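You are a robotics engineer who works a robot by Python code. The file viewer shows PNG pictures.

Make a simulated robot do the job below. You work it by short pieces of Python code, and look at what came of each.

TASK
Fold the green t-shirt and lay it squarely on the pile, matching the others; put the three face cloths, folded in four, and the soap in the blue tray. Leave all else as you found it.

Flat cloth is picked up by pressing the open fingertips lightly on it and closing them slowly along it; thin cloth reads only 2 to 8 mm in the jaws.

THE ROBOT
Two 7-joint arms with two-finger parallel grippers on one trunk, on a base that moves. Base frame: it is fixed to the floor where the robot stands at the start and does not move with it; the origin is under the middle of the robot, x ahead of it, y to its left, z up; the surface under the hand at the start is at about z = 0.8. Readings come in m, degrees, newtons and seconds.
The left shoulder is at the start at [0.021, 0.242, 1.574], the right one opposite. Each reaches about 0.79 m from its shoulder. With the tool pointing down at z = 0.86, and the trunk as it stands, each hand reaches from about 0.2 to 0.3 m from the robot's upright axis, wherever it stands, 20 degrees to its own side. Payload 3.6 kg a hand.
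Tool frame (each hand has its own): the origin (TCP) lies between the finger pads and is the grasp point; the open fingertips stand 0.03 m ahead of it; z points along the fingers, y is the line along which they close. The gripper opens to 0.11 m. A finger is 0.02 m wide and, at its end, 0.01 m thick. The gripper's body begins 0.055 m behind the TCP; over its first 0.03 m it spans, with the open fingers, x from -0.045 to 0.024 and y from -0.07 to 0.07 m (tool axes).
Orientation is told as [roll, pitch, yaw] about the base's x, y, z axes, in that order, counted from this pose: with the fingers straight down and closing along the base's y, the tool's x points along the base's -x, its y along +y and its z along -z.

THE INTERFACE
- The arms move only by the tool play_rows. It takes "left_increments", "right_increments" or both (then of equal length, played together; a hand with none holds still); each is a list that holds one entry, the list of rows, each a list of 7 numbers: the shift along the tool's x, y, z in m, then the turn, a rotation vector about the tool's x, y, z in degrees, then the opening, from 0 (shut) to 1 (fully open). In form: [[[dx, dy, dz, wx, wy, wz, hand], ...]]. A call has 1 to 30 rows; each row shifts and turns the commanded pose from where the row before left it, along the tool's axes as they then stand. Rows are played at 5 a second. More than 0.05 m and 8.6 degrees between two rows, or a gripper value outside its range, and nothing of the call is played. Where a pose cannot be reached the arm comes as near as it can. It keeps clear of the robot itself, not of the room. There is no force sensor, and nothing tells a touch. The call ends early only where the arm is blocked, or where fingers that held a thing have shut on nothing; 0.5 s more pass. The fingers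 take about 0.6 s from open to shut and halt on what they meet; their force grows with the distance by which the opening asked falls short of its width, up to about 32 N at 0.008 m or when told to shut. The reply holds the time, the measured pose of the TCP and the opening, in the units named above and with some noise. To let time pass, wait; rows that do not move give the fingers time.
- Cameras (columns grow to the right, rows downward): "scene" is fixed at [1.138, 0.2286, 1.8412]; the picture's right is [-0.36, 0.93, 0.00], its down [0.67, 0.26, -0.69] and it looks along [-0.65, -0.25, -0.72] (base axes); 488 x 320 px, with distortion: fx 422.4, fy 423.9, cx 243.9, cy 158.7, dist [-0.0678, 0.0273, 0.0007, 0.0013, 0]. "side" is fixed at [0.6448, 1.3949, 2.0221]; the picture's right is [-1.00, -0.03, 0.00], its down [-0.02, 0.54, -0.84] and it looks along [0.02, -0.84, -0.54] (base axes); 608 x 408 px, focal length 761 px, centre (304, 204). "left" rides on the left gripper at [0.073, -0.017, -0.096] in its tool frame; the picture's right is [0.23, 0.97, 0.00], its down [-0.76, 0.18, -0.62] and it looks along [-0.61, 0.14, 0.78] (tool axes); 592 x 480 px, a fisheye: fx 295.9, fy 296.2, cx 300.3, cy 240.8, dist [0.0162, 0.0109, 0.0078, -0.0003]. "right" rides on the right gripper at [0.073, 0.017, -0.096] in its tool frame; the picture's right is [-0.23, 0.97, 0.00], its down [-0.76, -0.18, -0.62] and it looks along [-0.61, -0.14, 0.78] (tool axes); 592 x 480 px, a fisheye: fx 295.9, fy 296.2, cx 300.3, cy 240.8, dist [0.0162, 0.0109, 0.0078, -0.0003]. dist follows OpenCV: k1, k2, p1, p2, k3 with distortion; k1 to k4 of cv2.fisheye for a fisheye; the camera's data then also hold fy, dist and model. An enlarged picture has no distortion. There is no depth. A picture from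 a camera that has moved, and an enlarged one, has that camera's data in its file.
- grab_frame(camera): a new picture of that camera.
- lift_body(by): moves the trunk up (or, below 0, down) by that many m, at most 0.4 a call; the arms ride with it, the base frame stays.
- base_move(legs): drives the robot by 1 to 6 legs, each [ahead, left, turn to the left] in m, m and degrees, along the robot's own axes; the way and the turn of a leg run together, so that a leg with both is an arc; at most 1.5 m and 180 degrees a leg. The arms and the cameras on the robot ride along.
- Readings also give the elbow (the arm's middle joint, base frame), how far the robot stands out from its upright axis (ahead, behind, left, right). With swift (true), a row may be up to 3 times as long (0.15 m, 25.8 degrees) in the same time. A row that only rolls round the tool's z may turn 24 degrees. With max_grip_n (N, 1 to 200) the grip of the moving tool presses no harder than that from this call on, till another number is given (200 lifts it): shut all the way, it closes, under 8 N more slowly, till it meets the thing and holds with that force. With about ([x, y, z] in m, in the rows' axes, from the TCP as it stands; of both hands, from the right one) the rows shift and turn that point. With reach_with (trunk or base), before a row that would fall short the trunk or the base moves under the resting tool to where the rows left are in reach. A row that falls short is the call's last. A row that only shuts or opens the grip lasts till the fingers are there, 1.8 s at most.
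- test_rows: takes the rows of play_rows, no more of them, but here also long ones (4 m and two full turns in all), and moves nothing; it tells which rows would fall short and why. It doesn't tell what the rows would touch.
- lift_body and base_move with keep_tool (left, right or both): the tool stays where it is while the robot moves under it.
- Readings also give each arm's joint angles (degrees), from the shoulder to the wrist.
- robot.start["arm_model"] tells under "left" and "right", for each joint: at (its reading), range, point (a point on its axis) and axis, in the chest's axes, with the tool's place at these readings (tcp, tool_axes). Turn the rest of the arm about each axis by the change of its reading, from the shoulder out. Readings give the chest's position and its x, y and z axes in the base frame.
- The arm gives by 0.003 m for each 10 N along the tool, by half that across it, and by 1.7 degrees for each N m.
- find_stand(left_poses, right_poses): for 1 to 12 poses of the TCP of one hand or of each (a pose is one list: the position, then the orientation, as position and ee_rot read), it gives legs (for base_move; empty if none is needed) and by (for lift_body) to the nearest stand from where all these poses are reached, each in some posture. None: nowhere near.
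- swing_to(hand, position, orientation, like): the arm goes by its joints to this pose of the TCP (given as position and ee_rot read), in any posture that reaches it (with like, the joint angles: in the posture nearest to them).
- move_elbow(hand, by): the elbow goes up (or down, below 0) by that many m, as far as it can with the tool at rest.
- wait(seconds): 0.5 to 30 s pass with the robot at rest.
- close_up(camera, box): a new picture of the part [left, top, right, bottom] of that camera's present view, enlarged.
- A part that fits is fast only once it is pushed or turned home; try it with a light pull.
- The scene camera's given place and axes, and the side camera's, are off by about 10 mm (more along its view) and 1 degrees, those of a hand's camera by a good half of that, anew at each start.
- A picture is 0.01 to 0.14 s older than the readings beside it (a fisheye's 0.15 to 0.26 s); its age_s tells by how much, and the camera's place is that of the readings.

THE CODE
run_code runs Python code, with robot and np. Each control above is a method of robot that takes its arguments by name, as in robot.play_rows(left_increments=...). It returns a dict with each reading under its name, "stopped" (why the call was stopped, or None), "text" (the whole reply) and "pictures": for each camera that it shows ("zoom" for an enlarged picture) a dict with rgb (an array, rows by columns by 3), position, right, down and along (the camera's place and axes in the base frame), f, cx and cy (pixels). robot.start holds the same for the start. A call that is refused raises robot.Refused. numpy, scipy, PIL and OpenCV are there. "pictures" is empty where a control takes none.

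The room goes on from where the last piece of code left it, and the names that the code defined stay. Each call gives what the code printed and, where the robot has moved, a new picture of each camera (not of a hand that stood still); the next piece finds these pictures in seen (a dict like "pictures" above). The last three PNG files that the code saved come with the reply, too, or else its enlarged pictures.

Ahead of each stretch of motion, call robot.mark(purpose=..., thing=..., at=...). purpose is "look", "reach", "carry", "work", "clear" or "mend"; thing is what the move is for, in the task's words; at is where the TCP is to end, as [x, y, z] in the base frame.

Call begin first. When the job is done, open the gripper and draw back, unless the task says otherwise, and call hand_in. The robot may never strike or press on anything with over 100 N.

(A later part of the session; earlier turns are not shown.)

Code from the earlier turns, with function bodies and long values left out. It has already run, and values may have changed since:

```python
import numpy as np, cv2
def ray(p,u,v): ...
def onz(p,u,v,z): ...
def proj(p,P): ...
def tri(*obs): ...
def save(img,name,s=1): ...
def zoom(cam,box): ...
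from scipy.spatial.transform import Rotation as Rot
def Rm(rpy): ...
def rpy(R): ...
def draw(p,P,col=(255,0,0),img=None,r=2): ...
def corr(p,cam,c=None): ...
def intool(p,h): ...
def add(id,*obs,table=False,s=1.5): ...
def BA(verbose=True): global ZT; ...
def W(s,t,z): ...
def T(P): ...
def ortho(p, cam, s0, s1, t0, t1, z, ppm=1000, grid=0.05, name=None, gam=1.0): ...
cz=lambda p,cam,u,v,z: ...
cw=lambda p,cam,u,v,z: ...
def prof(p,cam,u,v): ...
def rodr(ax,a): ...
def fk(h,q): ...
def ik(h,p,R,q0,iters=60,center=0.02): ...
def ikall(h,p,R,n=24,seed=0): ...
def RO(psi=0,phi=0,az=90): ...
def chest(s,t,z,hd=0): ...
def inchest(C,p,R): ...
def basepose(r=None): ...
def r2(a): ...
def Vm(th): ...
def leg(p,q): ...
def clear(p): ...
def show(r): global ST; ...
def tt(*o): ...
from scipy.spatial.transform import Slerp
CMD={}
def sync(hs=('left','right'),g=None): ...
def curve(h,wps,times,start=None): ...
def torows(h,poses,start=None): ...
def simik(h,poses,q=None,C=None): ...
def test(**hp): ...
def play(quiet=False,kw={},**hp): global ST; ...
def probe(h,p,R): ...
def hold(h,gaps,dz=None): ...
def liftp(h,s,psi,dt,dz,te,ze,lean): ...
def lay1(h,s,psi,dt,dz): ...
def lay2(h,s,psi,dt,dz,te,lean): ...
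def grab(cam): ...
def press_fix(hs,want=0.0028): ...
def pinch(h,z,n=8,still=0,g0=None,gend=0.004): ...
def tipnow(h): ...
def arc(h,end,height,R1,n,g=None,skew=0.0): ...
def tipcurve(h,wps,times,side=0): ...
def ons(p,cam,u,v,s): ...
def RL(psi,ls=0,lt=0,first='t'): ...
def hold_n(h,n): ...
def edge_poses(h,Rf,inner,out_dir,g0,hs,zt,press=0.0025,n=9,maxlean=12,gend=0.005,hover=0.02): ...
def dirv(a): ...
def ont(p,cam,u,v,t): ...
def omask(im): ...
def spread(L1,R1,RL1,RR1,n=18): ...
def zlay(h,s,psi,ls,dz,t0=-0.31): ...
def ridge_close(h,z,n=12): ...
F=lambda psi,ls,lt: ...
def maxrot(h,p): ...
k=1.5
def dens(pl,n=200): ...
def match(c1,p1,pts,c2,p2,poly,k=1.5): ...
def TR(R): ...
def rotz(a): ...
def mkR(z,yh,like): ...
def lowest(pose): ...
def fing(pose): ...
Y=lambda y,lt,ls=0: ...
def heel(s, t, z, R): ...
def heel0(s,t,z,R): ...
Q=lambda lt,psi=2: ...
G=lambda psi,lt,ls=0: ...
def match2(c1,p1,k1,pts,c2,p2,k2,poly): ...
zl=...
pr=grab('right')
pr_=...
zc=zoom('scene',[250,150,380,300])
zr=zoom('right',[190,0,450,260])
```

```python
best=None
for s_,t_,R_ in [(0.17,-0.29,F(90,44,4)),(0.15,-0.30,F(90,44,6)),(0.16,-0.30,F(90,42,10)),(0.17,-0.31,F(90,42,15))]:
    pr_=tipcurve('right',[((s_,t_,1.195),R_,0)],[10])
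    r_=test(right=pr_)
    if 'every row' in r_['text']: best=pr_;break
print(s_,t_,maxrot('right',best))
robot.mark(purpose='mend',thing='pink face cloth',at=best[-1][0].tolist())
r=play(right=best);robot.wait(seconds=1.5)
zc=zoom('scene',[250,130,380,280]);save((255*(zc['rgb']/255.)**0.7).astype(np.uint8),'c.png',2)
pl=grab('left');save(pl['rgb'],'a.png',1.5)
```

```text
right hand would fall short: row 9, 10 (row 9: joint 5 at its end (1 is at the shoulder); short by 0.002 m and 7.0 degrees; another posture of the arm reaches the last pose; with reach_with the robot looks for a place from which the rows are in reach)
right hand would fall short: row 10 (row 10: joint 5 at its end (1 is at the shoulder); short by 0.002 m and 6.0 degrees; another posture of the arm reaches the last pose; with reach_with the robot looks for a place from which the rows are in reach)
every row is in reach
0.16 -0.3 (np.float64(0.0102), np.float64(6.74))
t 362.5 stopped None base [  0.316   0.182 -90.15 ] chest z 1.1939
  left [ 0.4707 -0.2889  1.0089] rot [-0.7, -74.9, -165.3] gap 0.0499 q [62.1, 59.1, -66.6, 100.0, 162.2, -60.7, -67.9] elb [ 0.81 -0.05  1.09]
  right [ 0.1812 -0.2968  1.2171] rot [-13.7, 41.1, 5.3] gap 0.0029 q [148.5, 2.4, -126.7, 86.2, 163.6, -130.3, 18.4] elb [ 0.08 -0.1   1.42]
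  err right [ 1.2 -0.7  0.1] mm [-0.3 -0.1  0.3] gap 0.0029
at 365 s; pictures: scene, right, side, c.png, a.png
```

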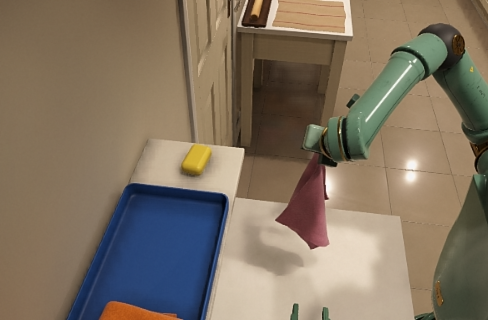

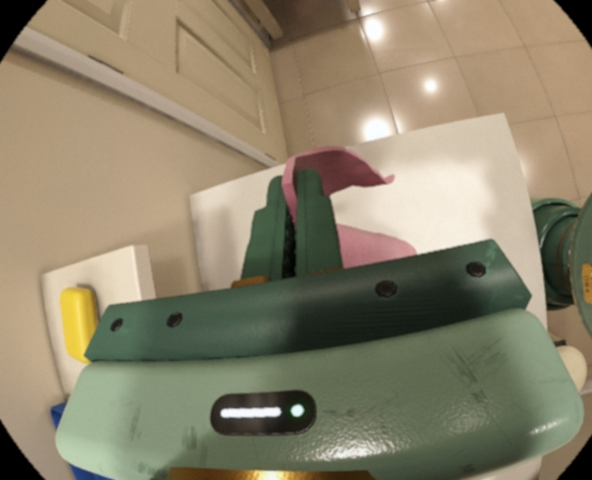

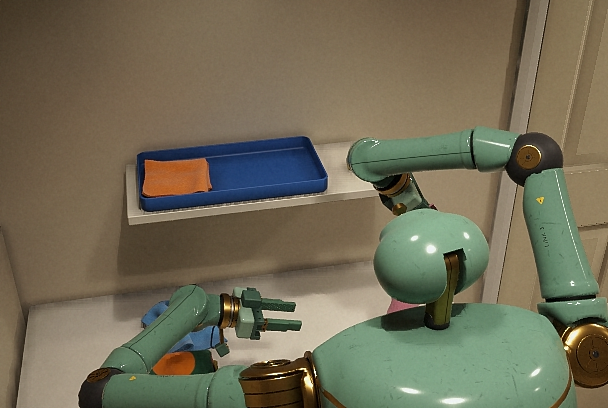

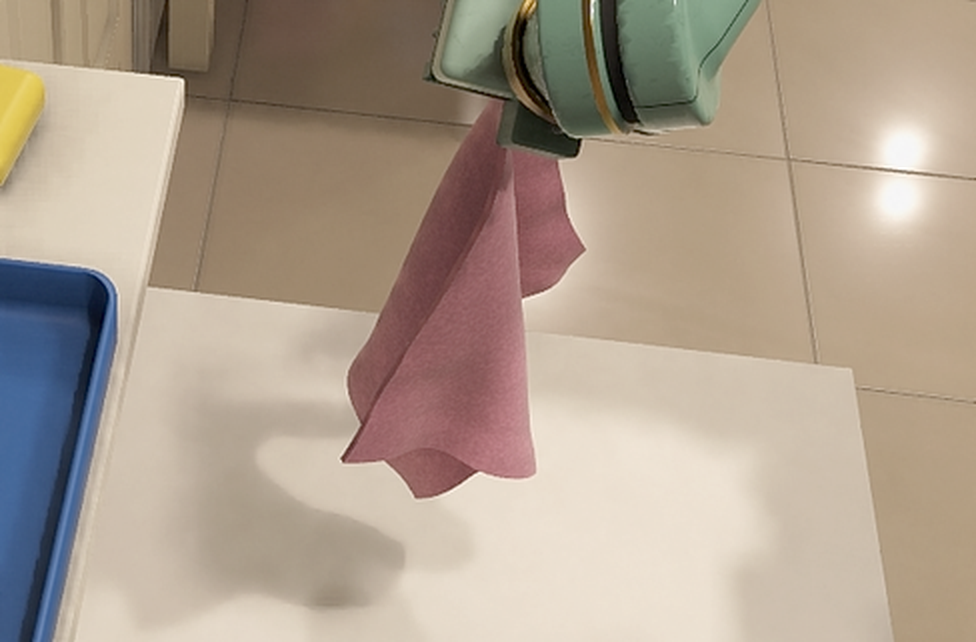

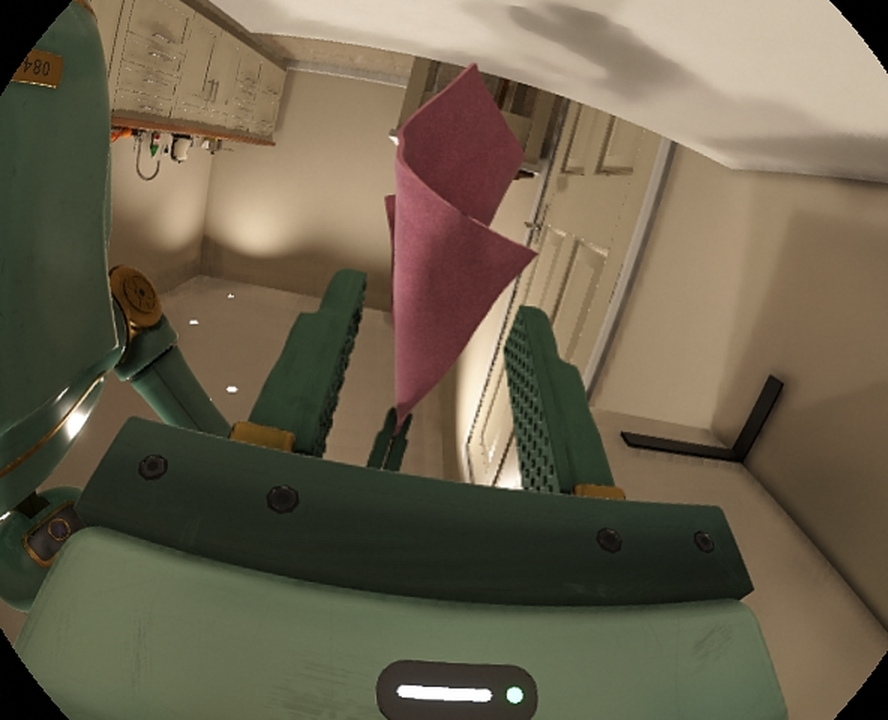

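```python
zc=zoom('scene',[262,180,342,260]);save((255*(zc['rgb']/255.)**0.6).astype(np.uint8),'a.png',2)
zl=zoom('left',[240,90,380,230]);save((255*(zl['rgb']/255.)**0.7).astype(np.uint8),'b.png',1.5)
```

```text
at 368 s; pictures: a.png, b.png
```

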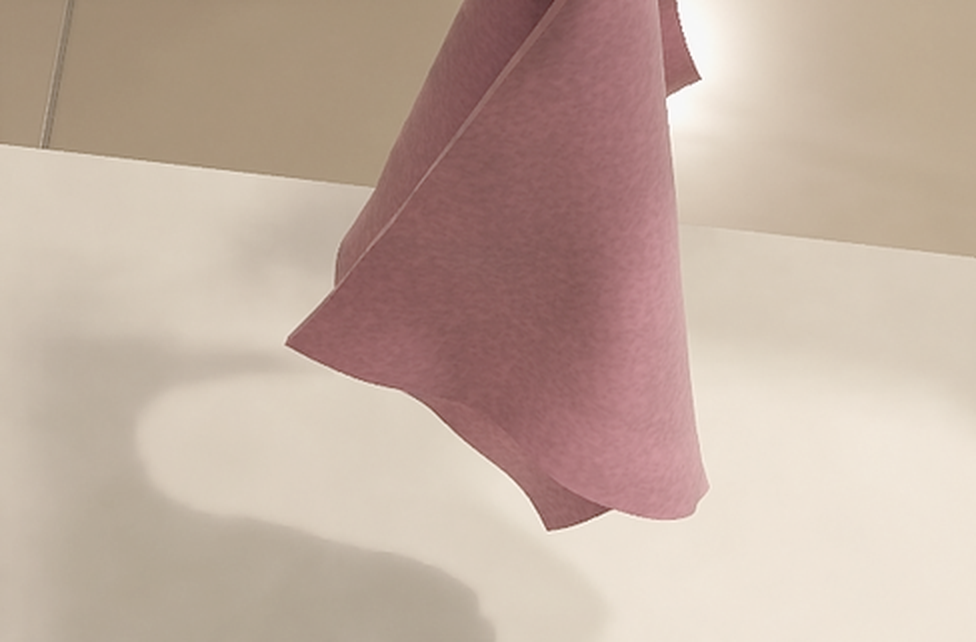

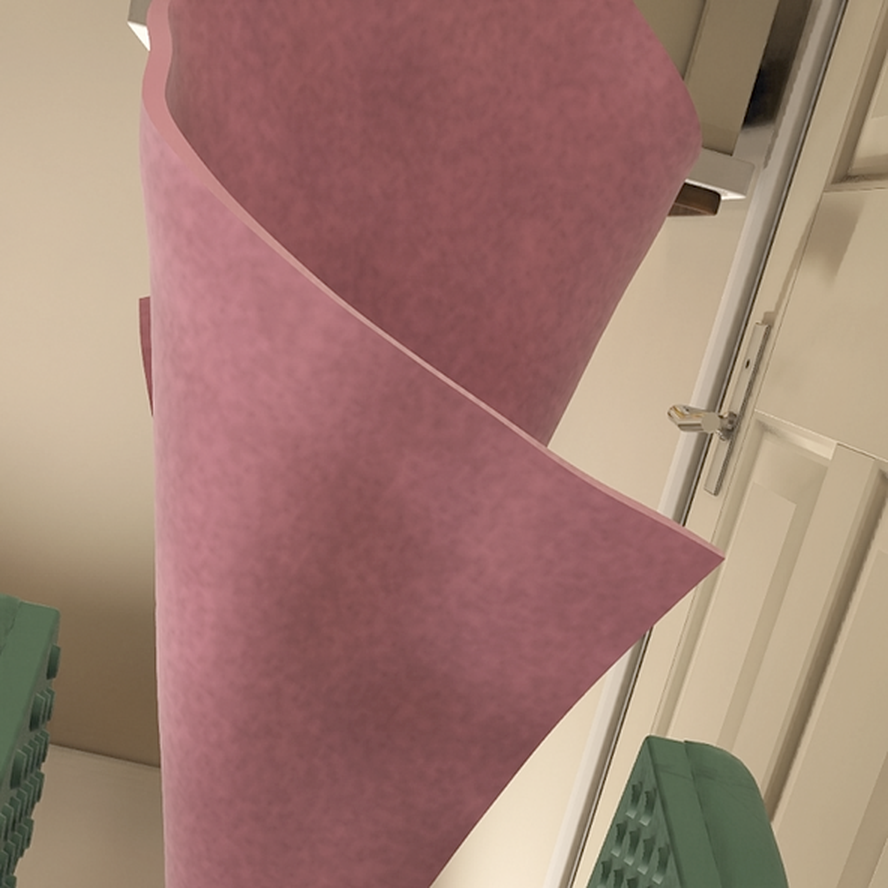

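```python
print(tt(('scene',zc,286/2,344/2),('left',zl,724/k,559/k)))
print('lower');match2('scene',zc,2,[(340,371),(400,390),(460,402),(550,475),(650,518)],'left',zl,k,[(724,559),(600,487),(500,418),(400,348),(300,268),(200,170),(150,100)])
print('upper');match2('scene',zc,2,[(335,293),(385,230),(440,160),(500,70)],'left',zl,k,[(724,559),(640,637),(550,735),(430,887)])
print(tipnow('right'))
```

```text
(array([ 0.2336, -0.3785,  0.9978]), [0.0015, 0.0015])
lower
(340, 371) [  0.0002 643.2206 512.0958] [ 0.2362 -0.3599  0.9918]
(400, 390) [  0.0004 564.2526 462.3343] [ 0.2362 -0.3411  0.9858]
(460, 402) [  0.0002 477.225  402.0575] [ 0.2324 -0.3218  0.9786]
(550, 475) [  0.0002 352.0412 309.633 ] [ 0.2472 -0.2925  0.967 ]
(650, 518) [  0.0002 197.054  165.8757] [ 0.246  -0.2595  0.9494]
upper
(335, 293) [  0.0002 614.6819 664.5686] [ 0.2318 -0.3641  1.0243]
(385, 230) [  0.0002 524.2233 767.6505] [ 0.2276 -0.3516  1.0517]
(440, 160) [  0.0002 432.2981 884.089 ] [ 0.2251 -0.3385  1.0835]
(500, 70) [  0.0186 430.     887.    ] [ 0.1998 -0.333   1.0941]
[ 0.16  -0.3    1.195]
at 368 s; pictures: none, as the robot has not moved
```

```python
R0=CMD['right'][1]
pr_=tipcurve('right',[((0.265,-0.355,1.195),rotz(85)@R0,0)],[14])
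zd=np.array([-0.95,0.13,-0.27]);Rg=mkR(zd,(0.1,0.97,0.12),CMD['left'][1])
pl_=hold_n('left',4)+tipcurve('left',[((0.39,-0.295,1.022),Rg,0.05)],[10])
print(maxrot('left',pl_),maxrot('right',pr_));r_=test(left=pl_,right=pr_)
if 'every row' in r_['text']:
    robot.mark(purpose='mend',thing='pink face cloth',at=pl_[-1][0].tolist())
    r=play(left=pl_,right=pr_);robot.wait(seconds=1.0)
    zs=zoom('side',[290,245,400,345]);zl=zoom('left',[200,90,400,290]);zc=zoom('scene',[265,205,355,295])
    save(zs['rgb'],'a.png',1.5);save((255*(zl['rgb']/255.)**0.7).astype(np.uint8),'b.png',1.5);save((255*(zc['rgb']/255.)**0.6).astype(np.uint8),'c.png',1.5)
```

```text
(np.float64(0.0082), np.float64(0.92)) (np.float64(0.0105), np.float64(6.07))
every row is in reach
t 373.6 stopped None base [  0.316   0.182 -90.15 ] chest z 1.1938
  left [ 0.4195 -0.2979  1.0308] rot [-24.7, -72.8, -148.0] gap 0.0499 q [61.1, 47.1, -57.2, 95.6, 154.4, -71.4, -46.8] elb [ 0.77 -0.09  1.06]
  right [ 0.263  -0.3352  1.2169] rot [-13.5, 41.5, 90.3] gap 0.0029 q [114.0, 23.7, -76.6, 108.7, 106.4, -116.4, -50.7] elb [-0.03 -0.17  1.28]
  err left [0.9 1.  0.7] mm [ 0.1  0.1 -0. ] gap 0.0499
  err right [ 0.2 -0.5 -0.1] mm [-0.3 -0.   0.1] gap 0.0029
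at 375 s; pictures: scene, right, left, side, a.png, b.png, c.png
```

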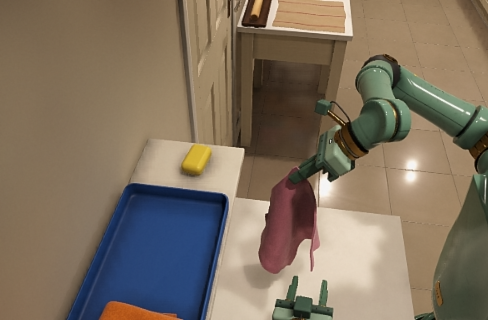

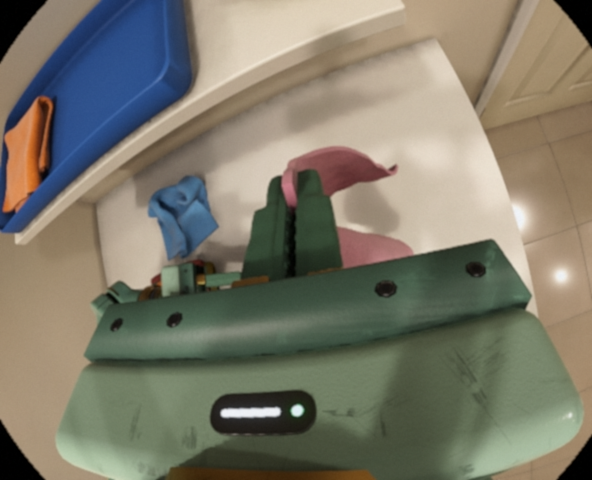

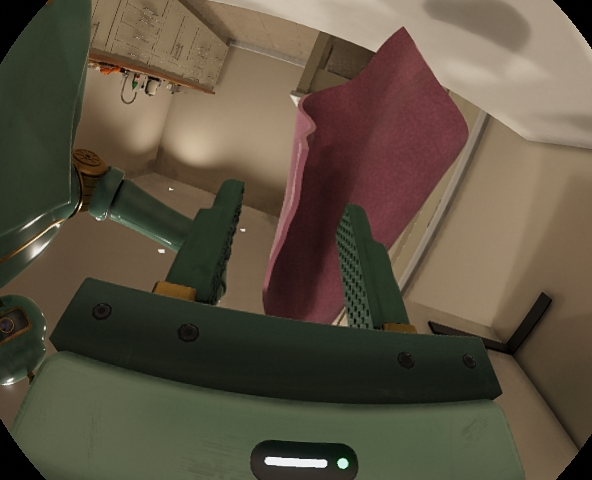

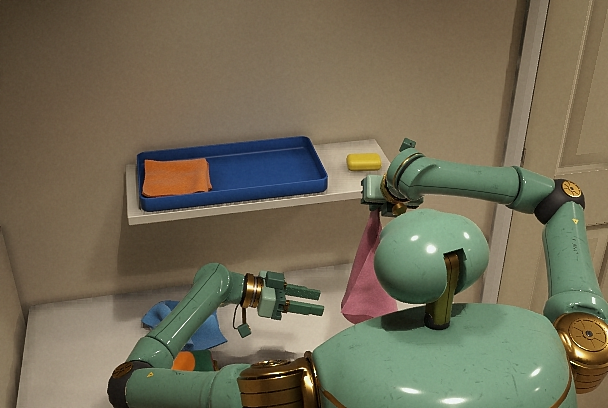

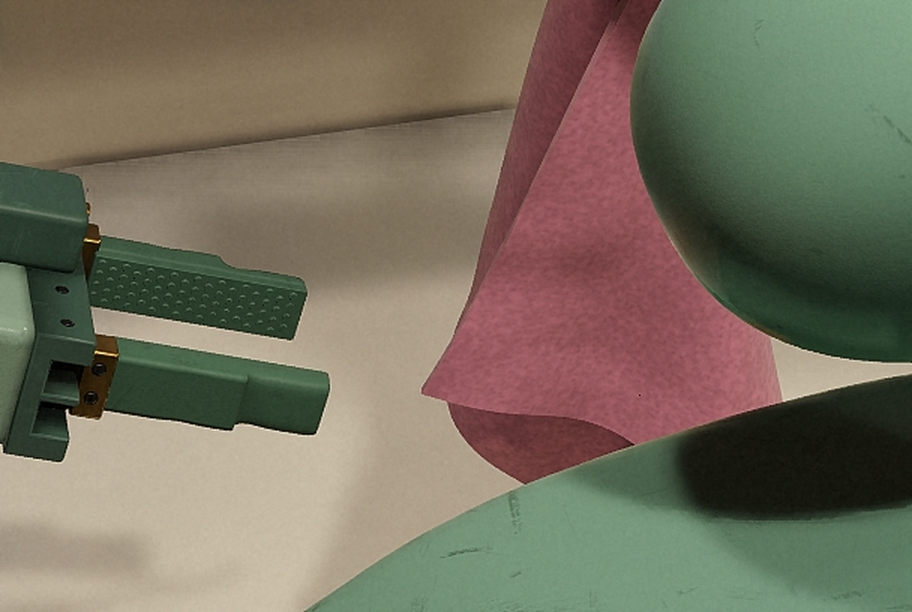

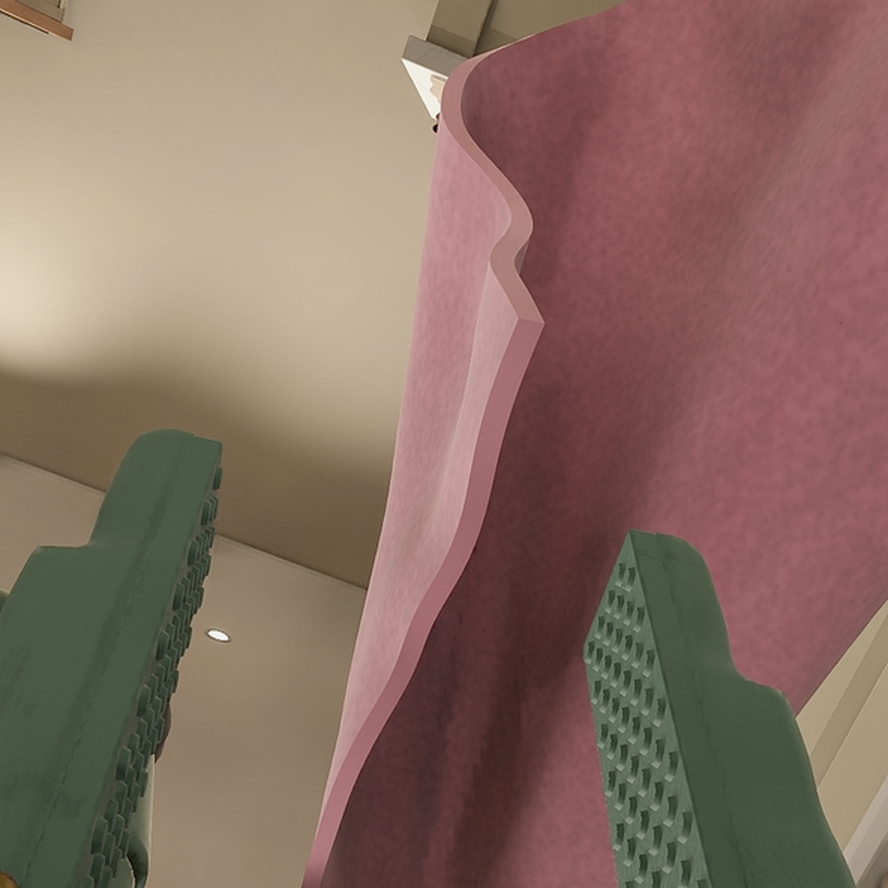

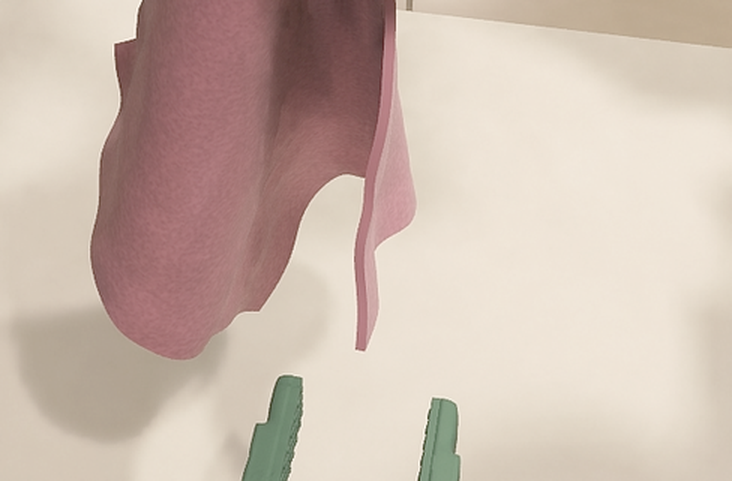

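```python
c,res=tt(('side',zs,421/k,394/k),('left',zl,518/k,319/k));print(c,res)
Rt_=TR(CMD['left'][1]);tp=tipnow('left');ct_=Rt_.T@(c-tp);print('corner in tool',ct_)
u=tt(('side',zs,455/k,335/k),('left',zl,478/k,450/k));print(u,Rt_.T@(u[0]-tp))
g1=tp+Rt_@np.array([ct_[0]-0.015,ct_[1]-0.001,ct_[2]+0.026])
pl_=tipcurve('left',[(tuple(g1),None,0.036),(tuple(g1),None,0.0)],[6,9])
print(g1,maxrot('left',pl_))
assert max(res)<0.003 and 0.02<ct_[2]<0.07
robot.mark(purpose='mend',thing='pink face cloth',at=pl_[-1][0].tolist())
r=play(left=pl_+[pl_[-1]])
zs=zoom('side',[290,245,400,345]);save(zs['rgb'],'a.png',1)
```

```text
[ 0.3497 -0.2976  0.9923] [0.0026, 0.0026]
corner in tool [0.0167 0.0103 0.0461]
(array([ 0.3381, -0.2993,  1.0147]), [0.0026, 0.0026]) [-0.0082  0.0104  0.0509]
[ 0.3208 -0.2946  0.9997] (np.float64(0.0175), np.float64(0.0))
t 377.9 stopped None base [  0.316   0.182 -90.15 ] chest z 1.1938
  left [ 0.3499 -0.2975  1.0093] rot [-24.7, -72.8, -148.0] gap 0.0026 q [60.5, 37.8, -60.0, 94.3, 144.5, -63.8, -45.5] elb [ 0.73 -0.11  1.04]
  right [ 0.2632 -0.335   1.2167] rot [-13.5, 41.5, 90.2] gap 0.0029 q [114.0, 23.6, -76.7, 108.6, 106.5, -116.5, -50.5] elb [-0.03 -0.17  1.28]
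  err left [0.5 1.  1.5] mm [ 0.1  0.1 -0. ] gap 0.0026
at 378 s; pictures: scene, left, side, a.png
```

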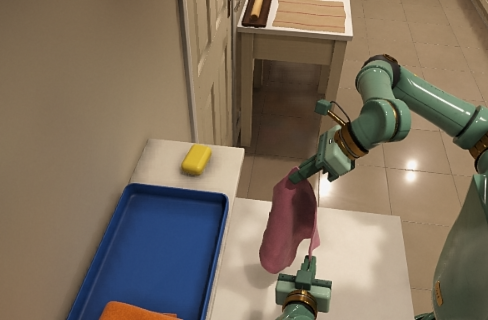

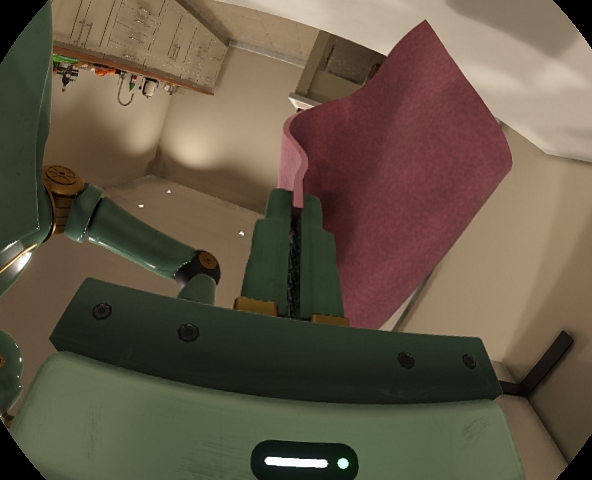

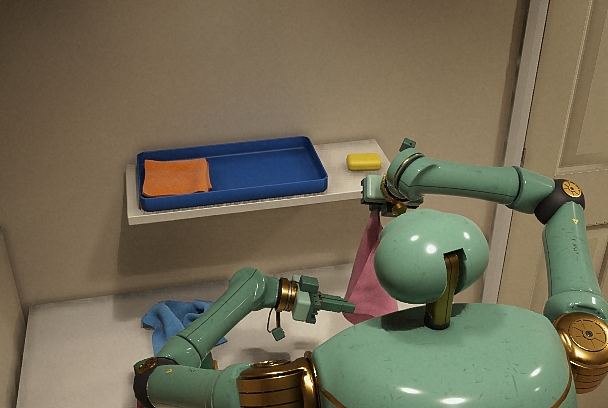

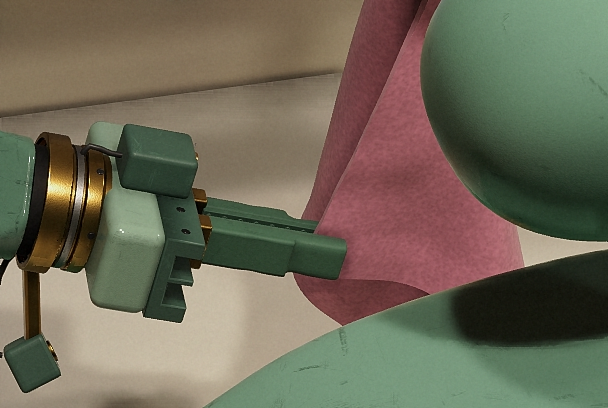

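```python
def spread2(L1,R1,RL1,RR1,n=20):
    l0,r0=tipnow('left'),tipnow('right');L1=np.array(L1);R1=np.array(R1)
    v0,v1=l0-r0,L1-R1;a=np.arccos(v0@v1/np.linalg.norm(v0)/np.linalg.norm(v1))
    sl=Slerp([0,1],Rot.from_matrix([CMD['left'][1],RL1]));sr=Slerp([0,1],Rot.from_matrix([CMD['right'][1],RR1]));pl=[];pr=[]
    for i in range(1,n+1):
        u=i/n;u=0.4*u+0.6*(3*u*u-2*u**3)
        v=(np.sin((1-u)*a)*v0+np.sin(u*a)*v1)/np.sin(a)
        r=r0+(R1-r0)*np.array([u,u,u**2.2]);Rl=sl(u).as_matrix();Rr=sr(u).as_matrix()
        pl.append((W(*(r+v))-0.03*Rl[:,2],Rl,0.));pr.append((W(*r)-0.03*Rr[:,2],Rr,0.))
    return pl,pr
pl_,pr_=spread2((0.405,-0.31,1.10),(0.170,-0.31,1.096),F(-90,10,15),F(90,-5,15),20)
print(maxrot('left',pl_),maxrot('right',pr_));r_=test(left=pl_,right=pr_)
if 'every row' in r_['text']:
    robot.mark(purpose='work',thing='pink face cloth',at=pl_[-1][0].tolist())
    r=play(left=pl_,right=pr_)
    zs=zoom('side',[270,210,460,340]);zc=zoom('scene',[220,130,400,300])
    save(zs['rgb'],'a.png',1.2);save(zc['rgb'],'b.png',1.5)
```

```text
(np.float64(0.0118), np.float64(4.41)) (np.float64(0.0106), np.float64(5.55))
every row is in reach
t 383.0 stopped None base [  0.316   0.182 -90.15 ] chest z 1.1935
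  left [ 0.4108 -0.3018  1.13  ] rot [15.3, -9.6, -168.5] gap 0.0026 q [112.7, 35.3, -85.3, 108.9, 125.6, -102.3, 15.8] elb [ 0.71 -0.15  1.26]
  right [ 0.168 -0.303  1.124] rot [-15.1, -4.9, 15.4] gap 0.0029 q [117.5, 40.4, -92.0, 110.4, 126.9, -102.2, 11.3] elb [-0.11 -0.13  1.28]
  err left [0.6 0.6 1.5] mm [-0.1 -0.1 -0. ] gap 0.0026
  err right [ 0.6 -0.7 -0.9] mm [-0.  -0.1 -0.1] gap 0.0029
at 383 s; pictures: scene, right, left, side, a.png, b.png
```

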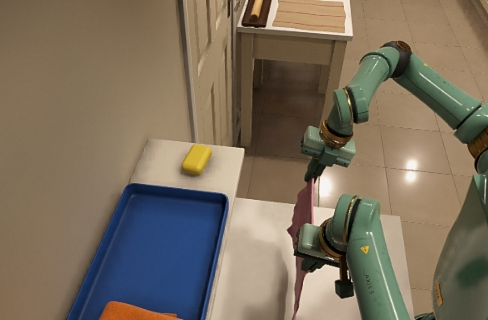

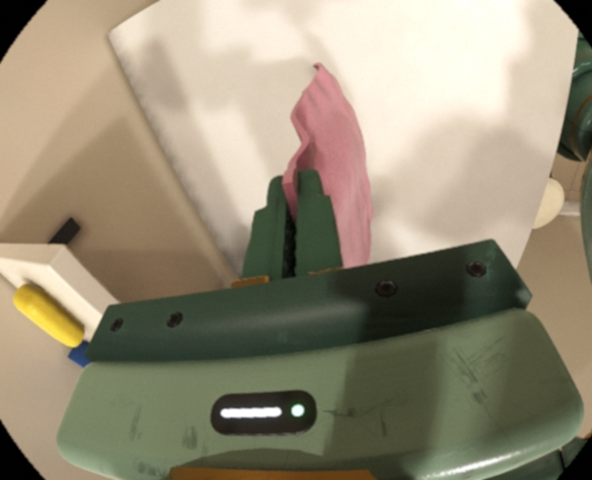

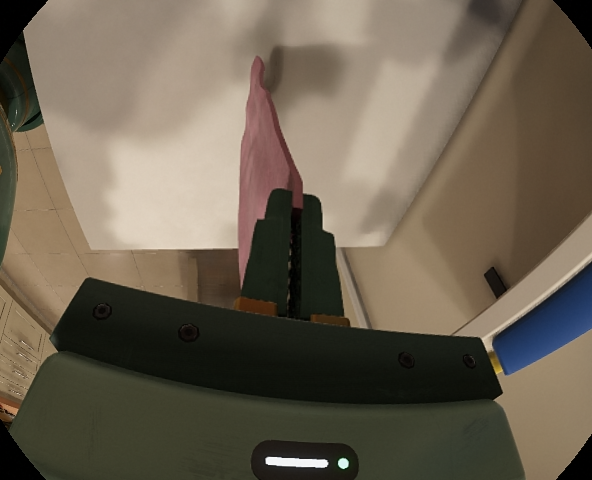

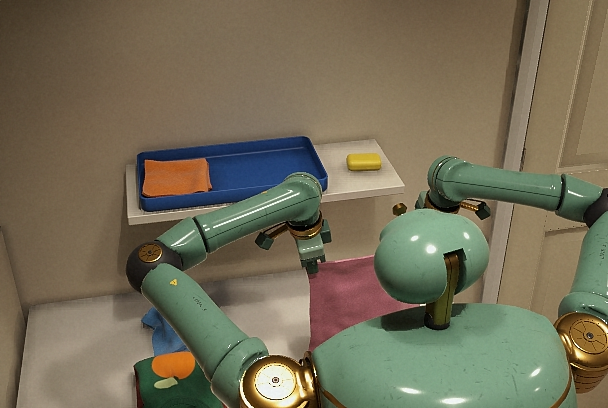

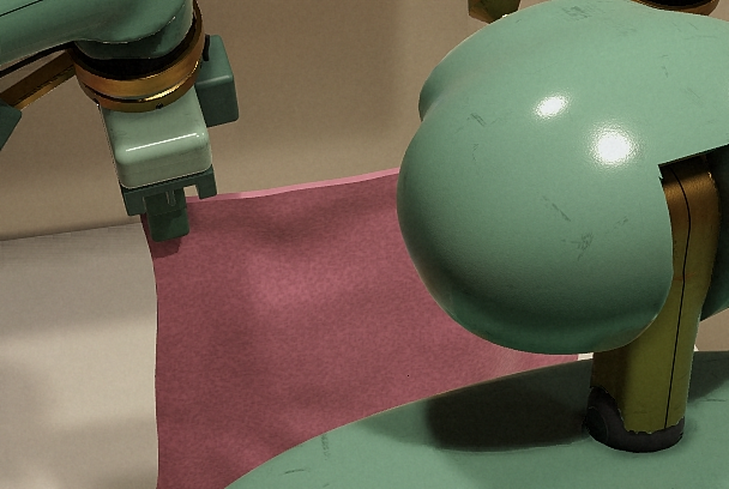

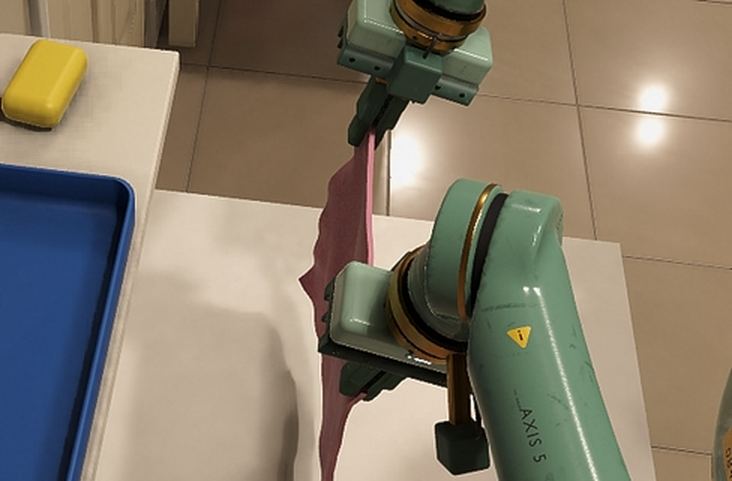

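```python
pl_=zlay('left',0.406,-90,10,0);pr_=zlay('right',0.169,90,-7,-0.004)
print(maxrot('left',pl_),maxrot('right',pr_));r_=test(left=pl_,right=pr_)
if 'every row' in r_['text']:
    robot.mark(purpose='work',thing='pink face cloth',at=pl_[-1][0].tolist())
    r=play(left=pl_,right=pr_)
    pl=grab('left');pr=grab('right');zc=zoom('scene',[250,200,430,320])
    save(pl['rgb'],'a.png',2);save(pr['rgb'],'b.png',2);save(zc['rgb'],'c.png',2)
```

```text
(np.float64(0.0245), np.float64(6.0)) (np.float64(0.0245), np.float64(6.0))
every row is in reach
t 390.0 stopped None base [  0.316   0.182 -90.15 ] chest z 1.1934
  left [ 0.4117 -0.3001  0.8556] rot [-35.5, -8.2, -160.2] gap 0.0026 q [81.3, 15.5, -95.6, 55.9, 149.8, -113.0, -11.2] elb [ 0.61 -0.19  1.1 ]
  right [ 0.1657 -0.3017  0.8496] rot [35.3, -5.7, 10.1] gap 0.0029 q [83.7, 18.7, -101.5, 55.8, 151.7, -113.9, -16.0] elb [-0.   -0.18  1.11]
  err left [0.5 0.9 1.4] mm [ 0.1  0.  -0.1] gap 0.0026
  err right [ 0.3 -0.6 -0.8] mm [ 0.1  0.  -0. ] gap 0.0029
at 390 s; pictures: scene, right, left, side, a.png, b.png, c.png
```

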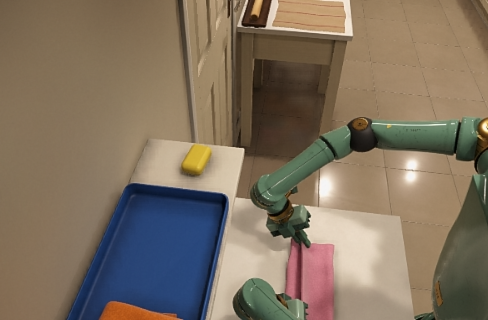

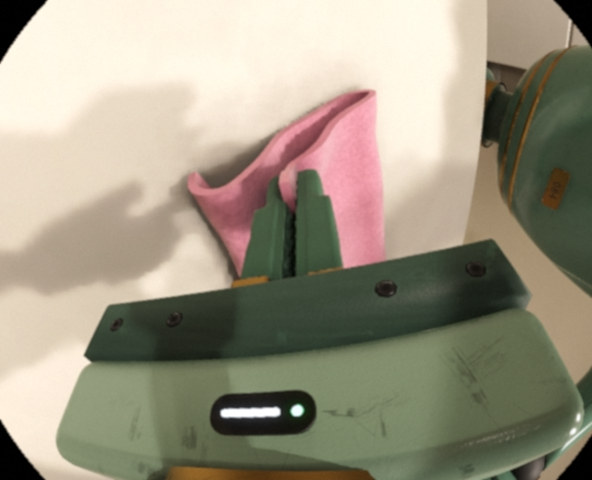

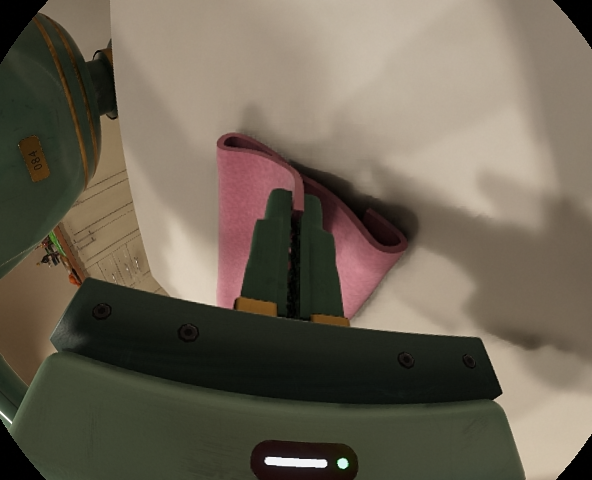

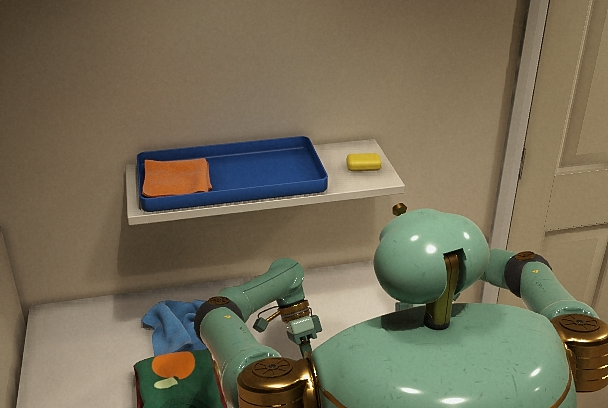

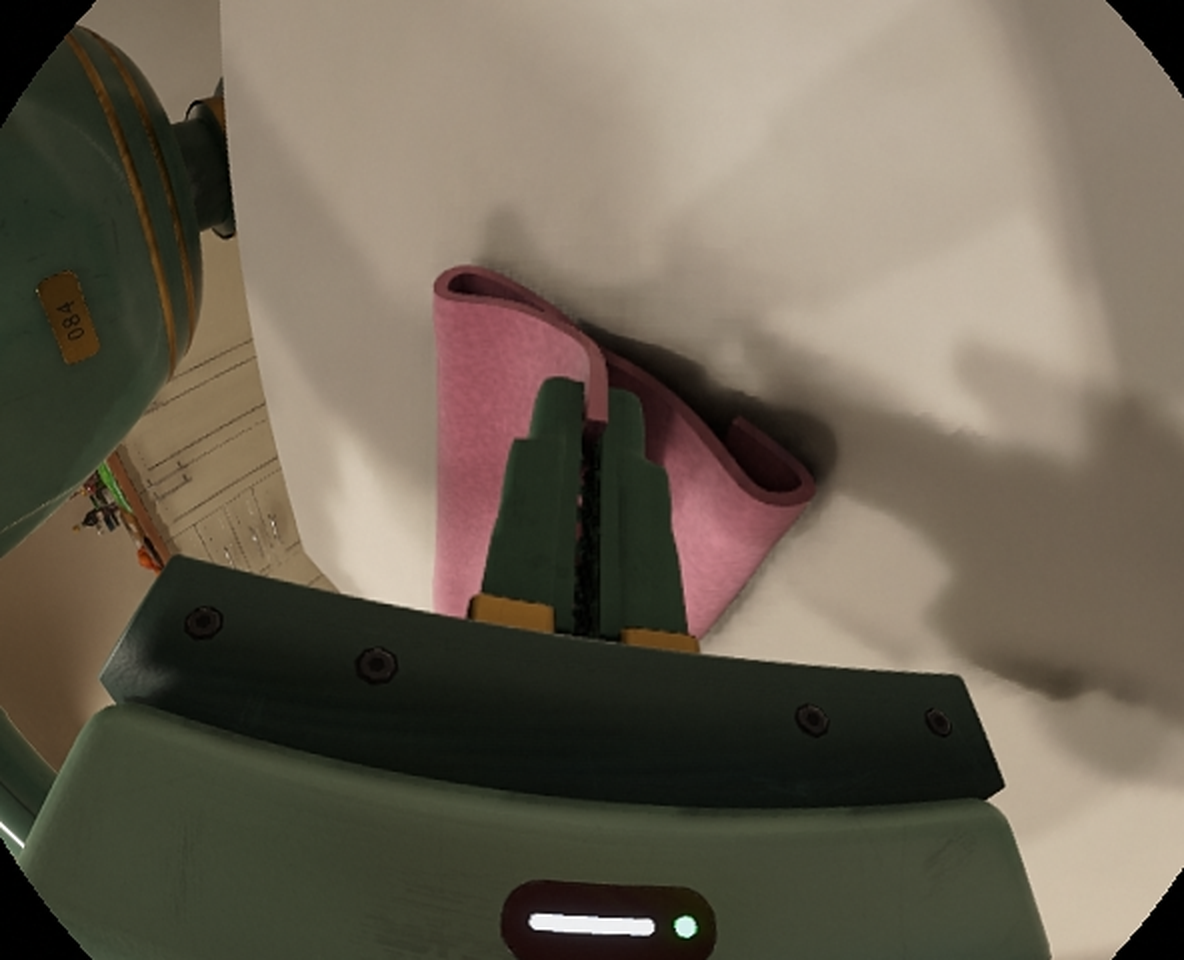

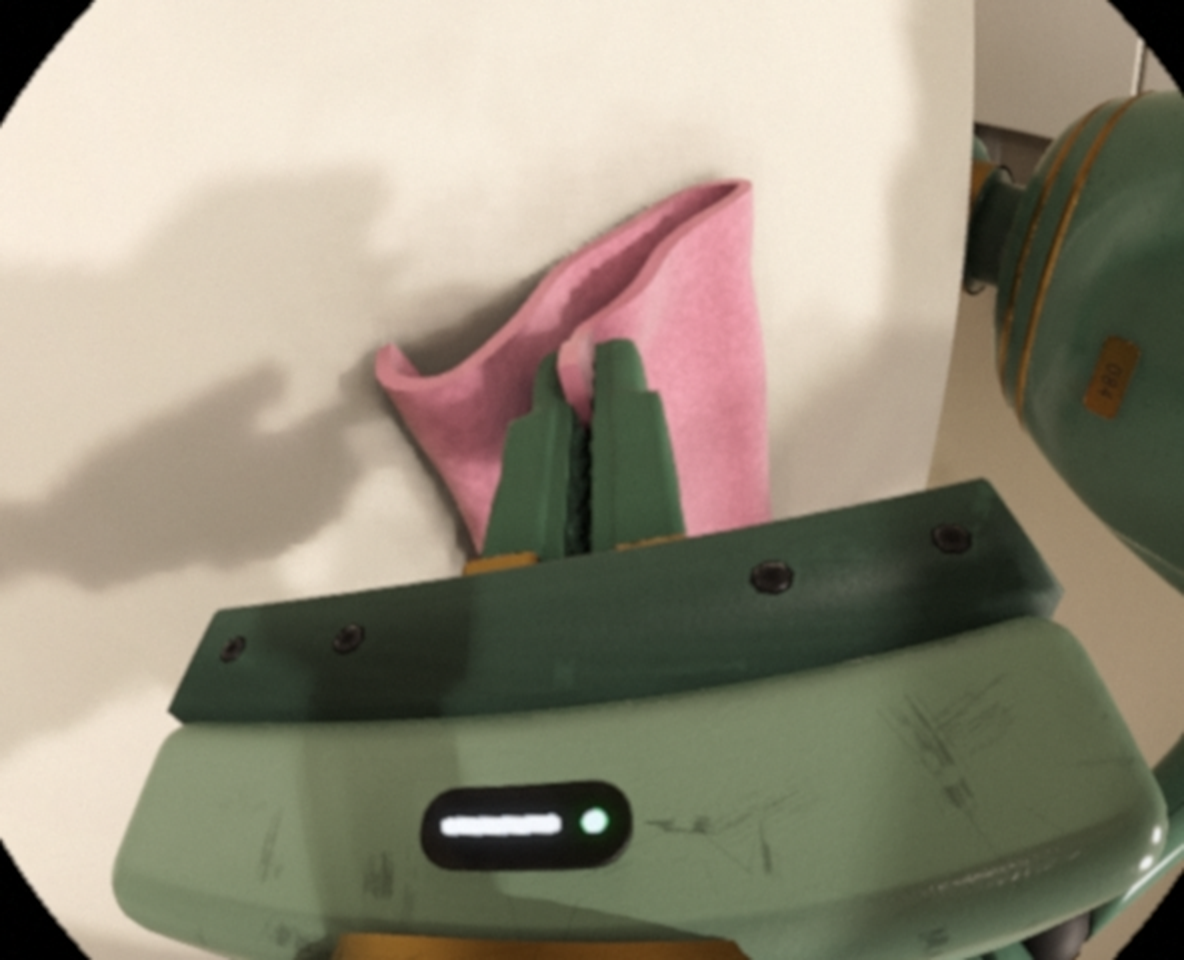

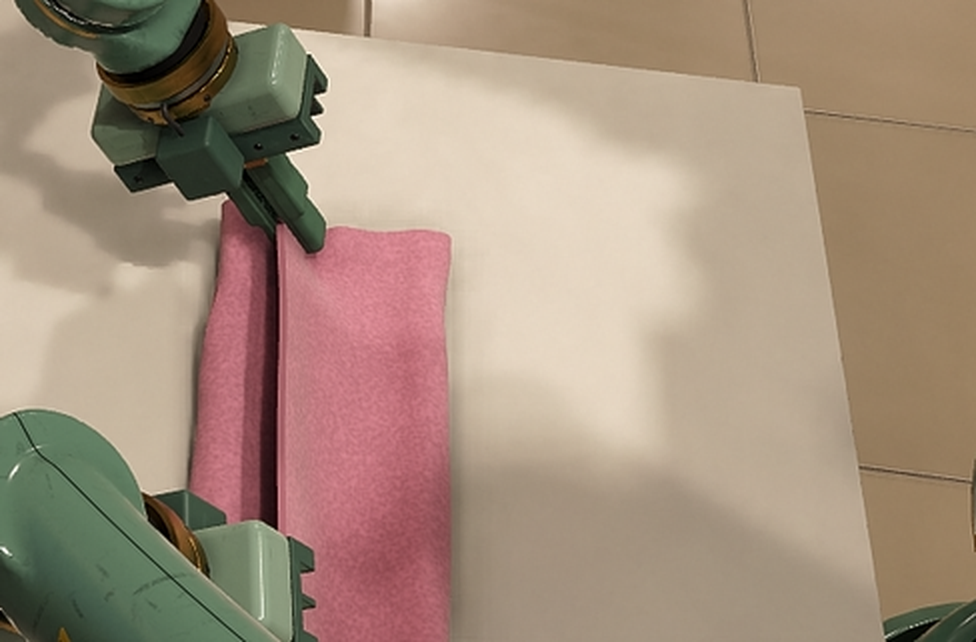

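```python
def relift(h,s,psi,ls,dz):
    G_=lambda lt:RL(psi,ls,lt,first='s')
    return tipcurve(h,[((s,-0.262,0.89+dz),G_(-18),None),((s,-0.275,0.98+dz),G_(0),None),((s,-0.325,1.06+dz),G_(10),None),((s,-0.35,1.085+dz),G_(12),None)],[4,9,14,17])
pl_=relift('left',0.406,-90,10,0);pr_=relift('right',0.169,90,-7,-0.004)
print(maxrot('left',pl_),maxrot('right',pr_));r_=test(left=pl_,right=pr_)
if 'every row' in r_['text']:
    robot.mark(purpose='mend',thing='pink face cloth',at=pl_[-1][0].tolist())
    r=play(left=pl_,right=pr_)
    zl=zoom('left',[200,20,380,220]);zr=zoom('right',[220,20,420,220])
    save(zl['rgb'],'a.png',1);save(zr['rgb'],'b.png',1)
```

```text
(np.float64(0.0226), np.float64(4.25)) (np.float64(0.0226), np.float64(4.25))
every row is in reach
t 393.9 stopped None base [  0.316   0.182 -90.15 ] chest z 1.1938
  left [ 0.4124 -0.3436  1.1152] rot [12.0, -9.7, -168.2] gap 0.0026 q [110.4, 31.9, -87.0, 97.1, 126.4, -101.5, 6.7] elb [ 0.69 -0.17  1.25]
  right [ 0.1658 -0.3448  1.1094] rot [-11.8, -6.7, 15.5] gap 0.0029 q [112.5, 37.2, -90.6, 98.5, 127.3, -102.1, 2.6] elb [-0.09 -0.14  1.26]
  err left [1.2 0.2 1.3] mm [ 0.2 -0.1 -0.3] gap 0.0026
  err right [ 0.5 -1.  -0.7] mm [ 0.3  0.2 -0.1] gap 0.0029
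at 394 s; pictures: scene, right, left, side, a.png, b.png
```

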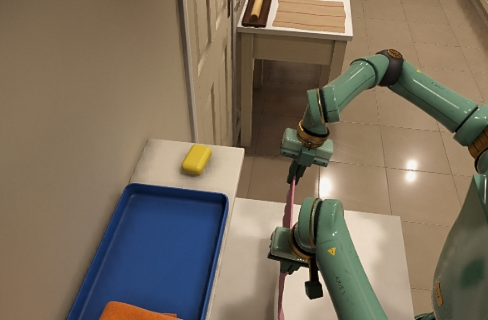

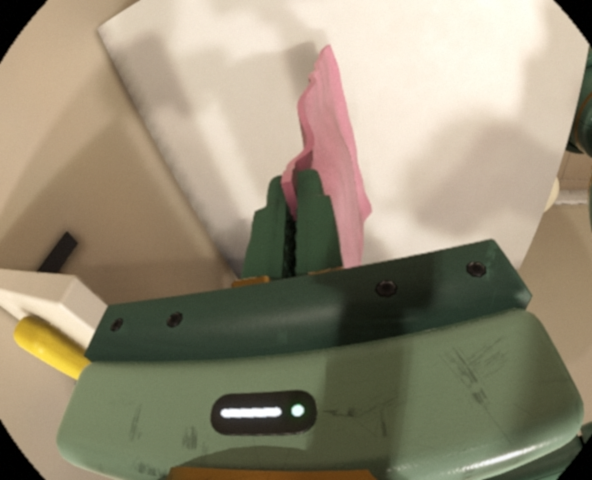

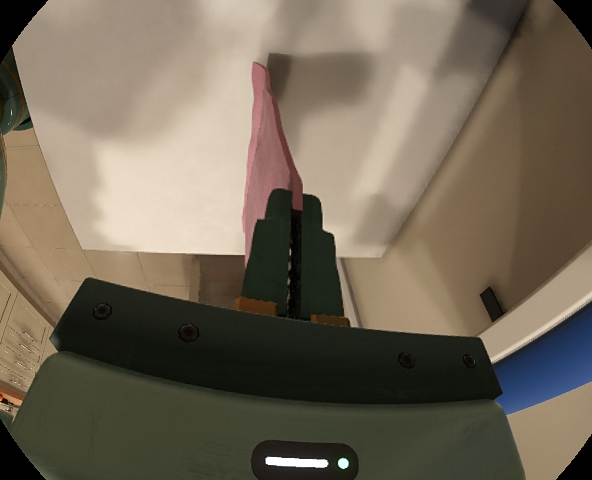

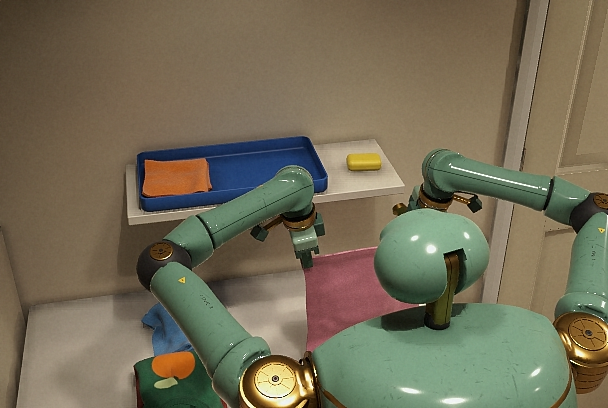

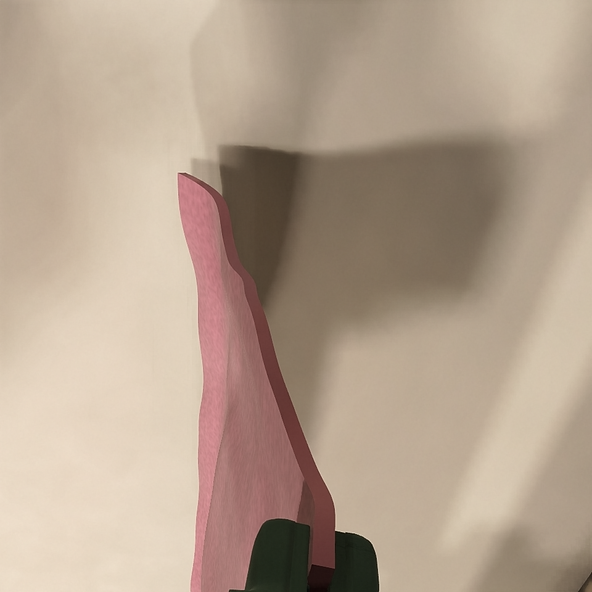

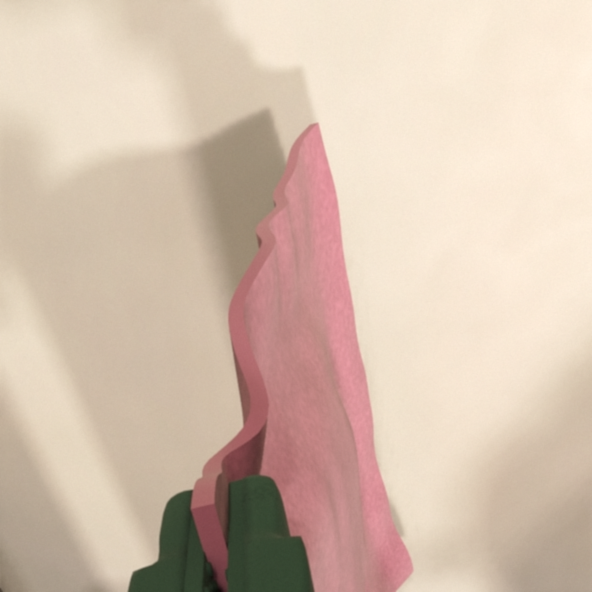

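```python
def sweep(h,s,psi,ls,dz):
    G_=lambda lt:RL(psi,ls,lt,first='s')
    return tipcurve(h,[((s,-0.345,1.056+dz),G_(12),None),((s,-0.30,1.043+dz),G_(13),None),((s,-0.245,1.017+dz),G_(15),None),((s,-0.208,0.972+dz),G_(14),None),((s,-0.205,0.93+dz),G_(6),None)],[4,8,12,16,20])
pl_=sweep('left',0.406,-90,10,0);pr_=sweep('right',0.169,90,-7,-0.004)
print(maxrot('left',pl_),maxrot('right',pr_));r_=test(left=pl_,right=pr_)
if 'every row' in r_['text']:
    robot.mark(purpose='work',thing='pink face cloth',at=pl_[-1][0].tolist())
    r=play(left=pl_,right=pr_)
    pl=grab('left');pr=grab('right');zc=zoom('scene',[250,200,430,320])
    save(pl['rgb'],'a.png',1.5);save(pr['rgb'],'b.png',1.5);save(zc['rgb'],'c.png',1.5)
```

```text
(np.float64(0.0163), np.float64(2.0)) (np.float64(0.0163), np.float64(2.0))
every row is in reach
t 400.3 stopped None base [  0.316   0.182 -90.15 ] chest z 1.1941
  left [ 0.4128 -0.201   0.9609] rot [6.4, -10.2, -167.1] gap 0.0026 q [95.3, 40.0, -96.5, 129.0, 102.8, -88.8, 26.4] elb [ 0.73 -0.15  1.18]
  right [ 0.1656 -0.2022  0.9552] rot [-6.3, -6.9, 14.9] gap 0.0029 q [98.0, 47.0, -100.4, 130.5, 103.6, -88.8, 20.4] elb [-0.14 -0.12  1.19]
  err left [1.6 0.9 1.5] mm [-0.3  0.3 -0.1] gap 0.0026
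  err right [ 0.2 -0.3 -0.4] mm [-0.3  0.1 -0. ] gap 0.0029
at 401 s; pictures: scene, right, left, side, a.png, b.png, c.png
```

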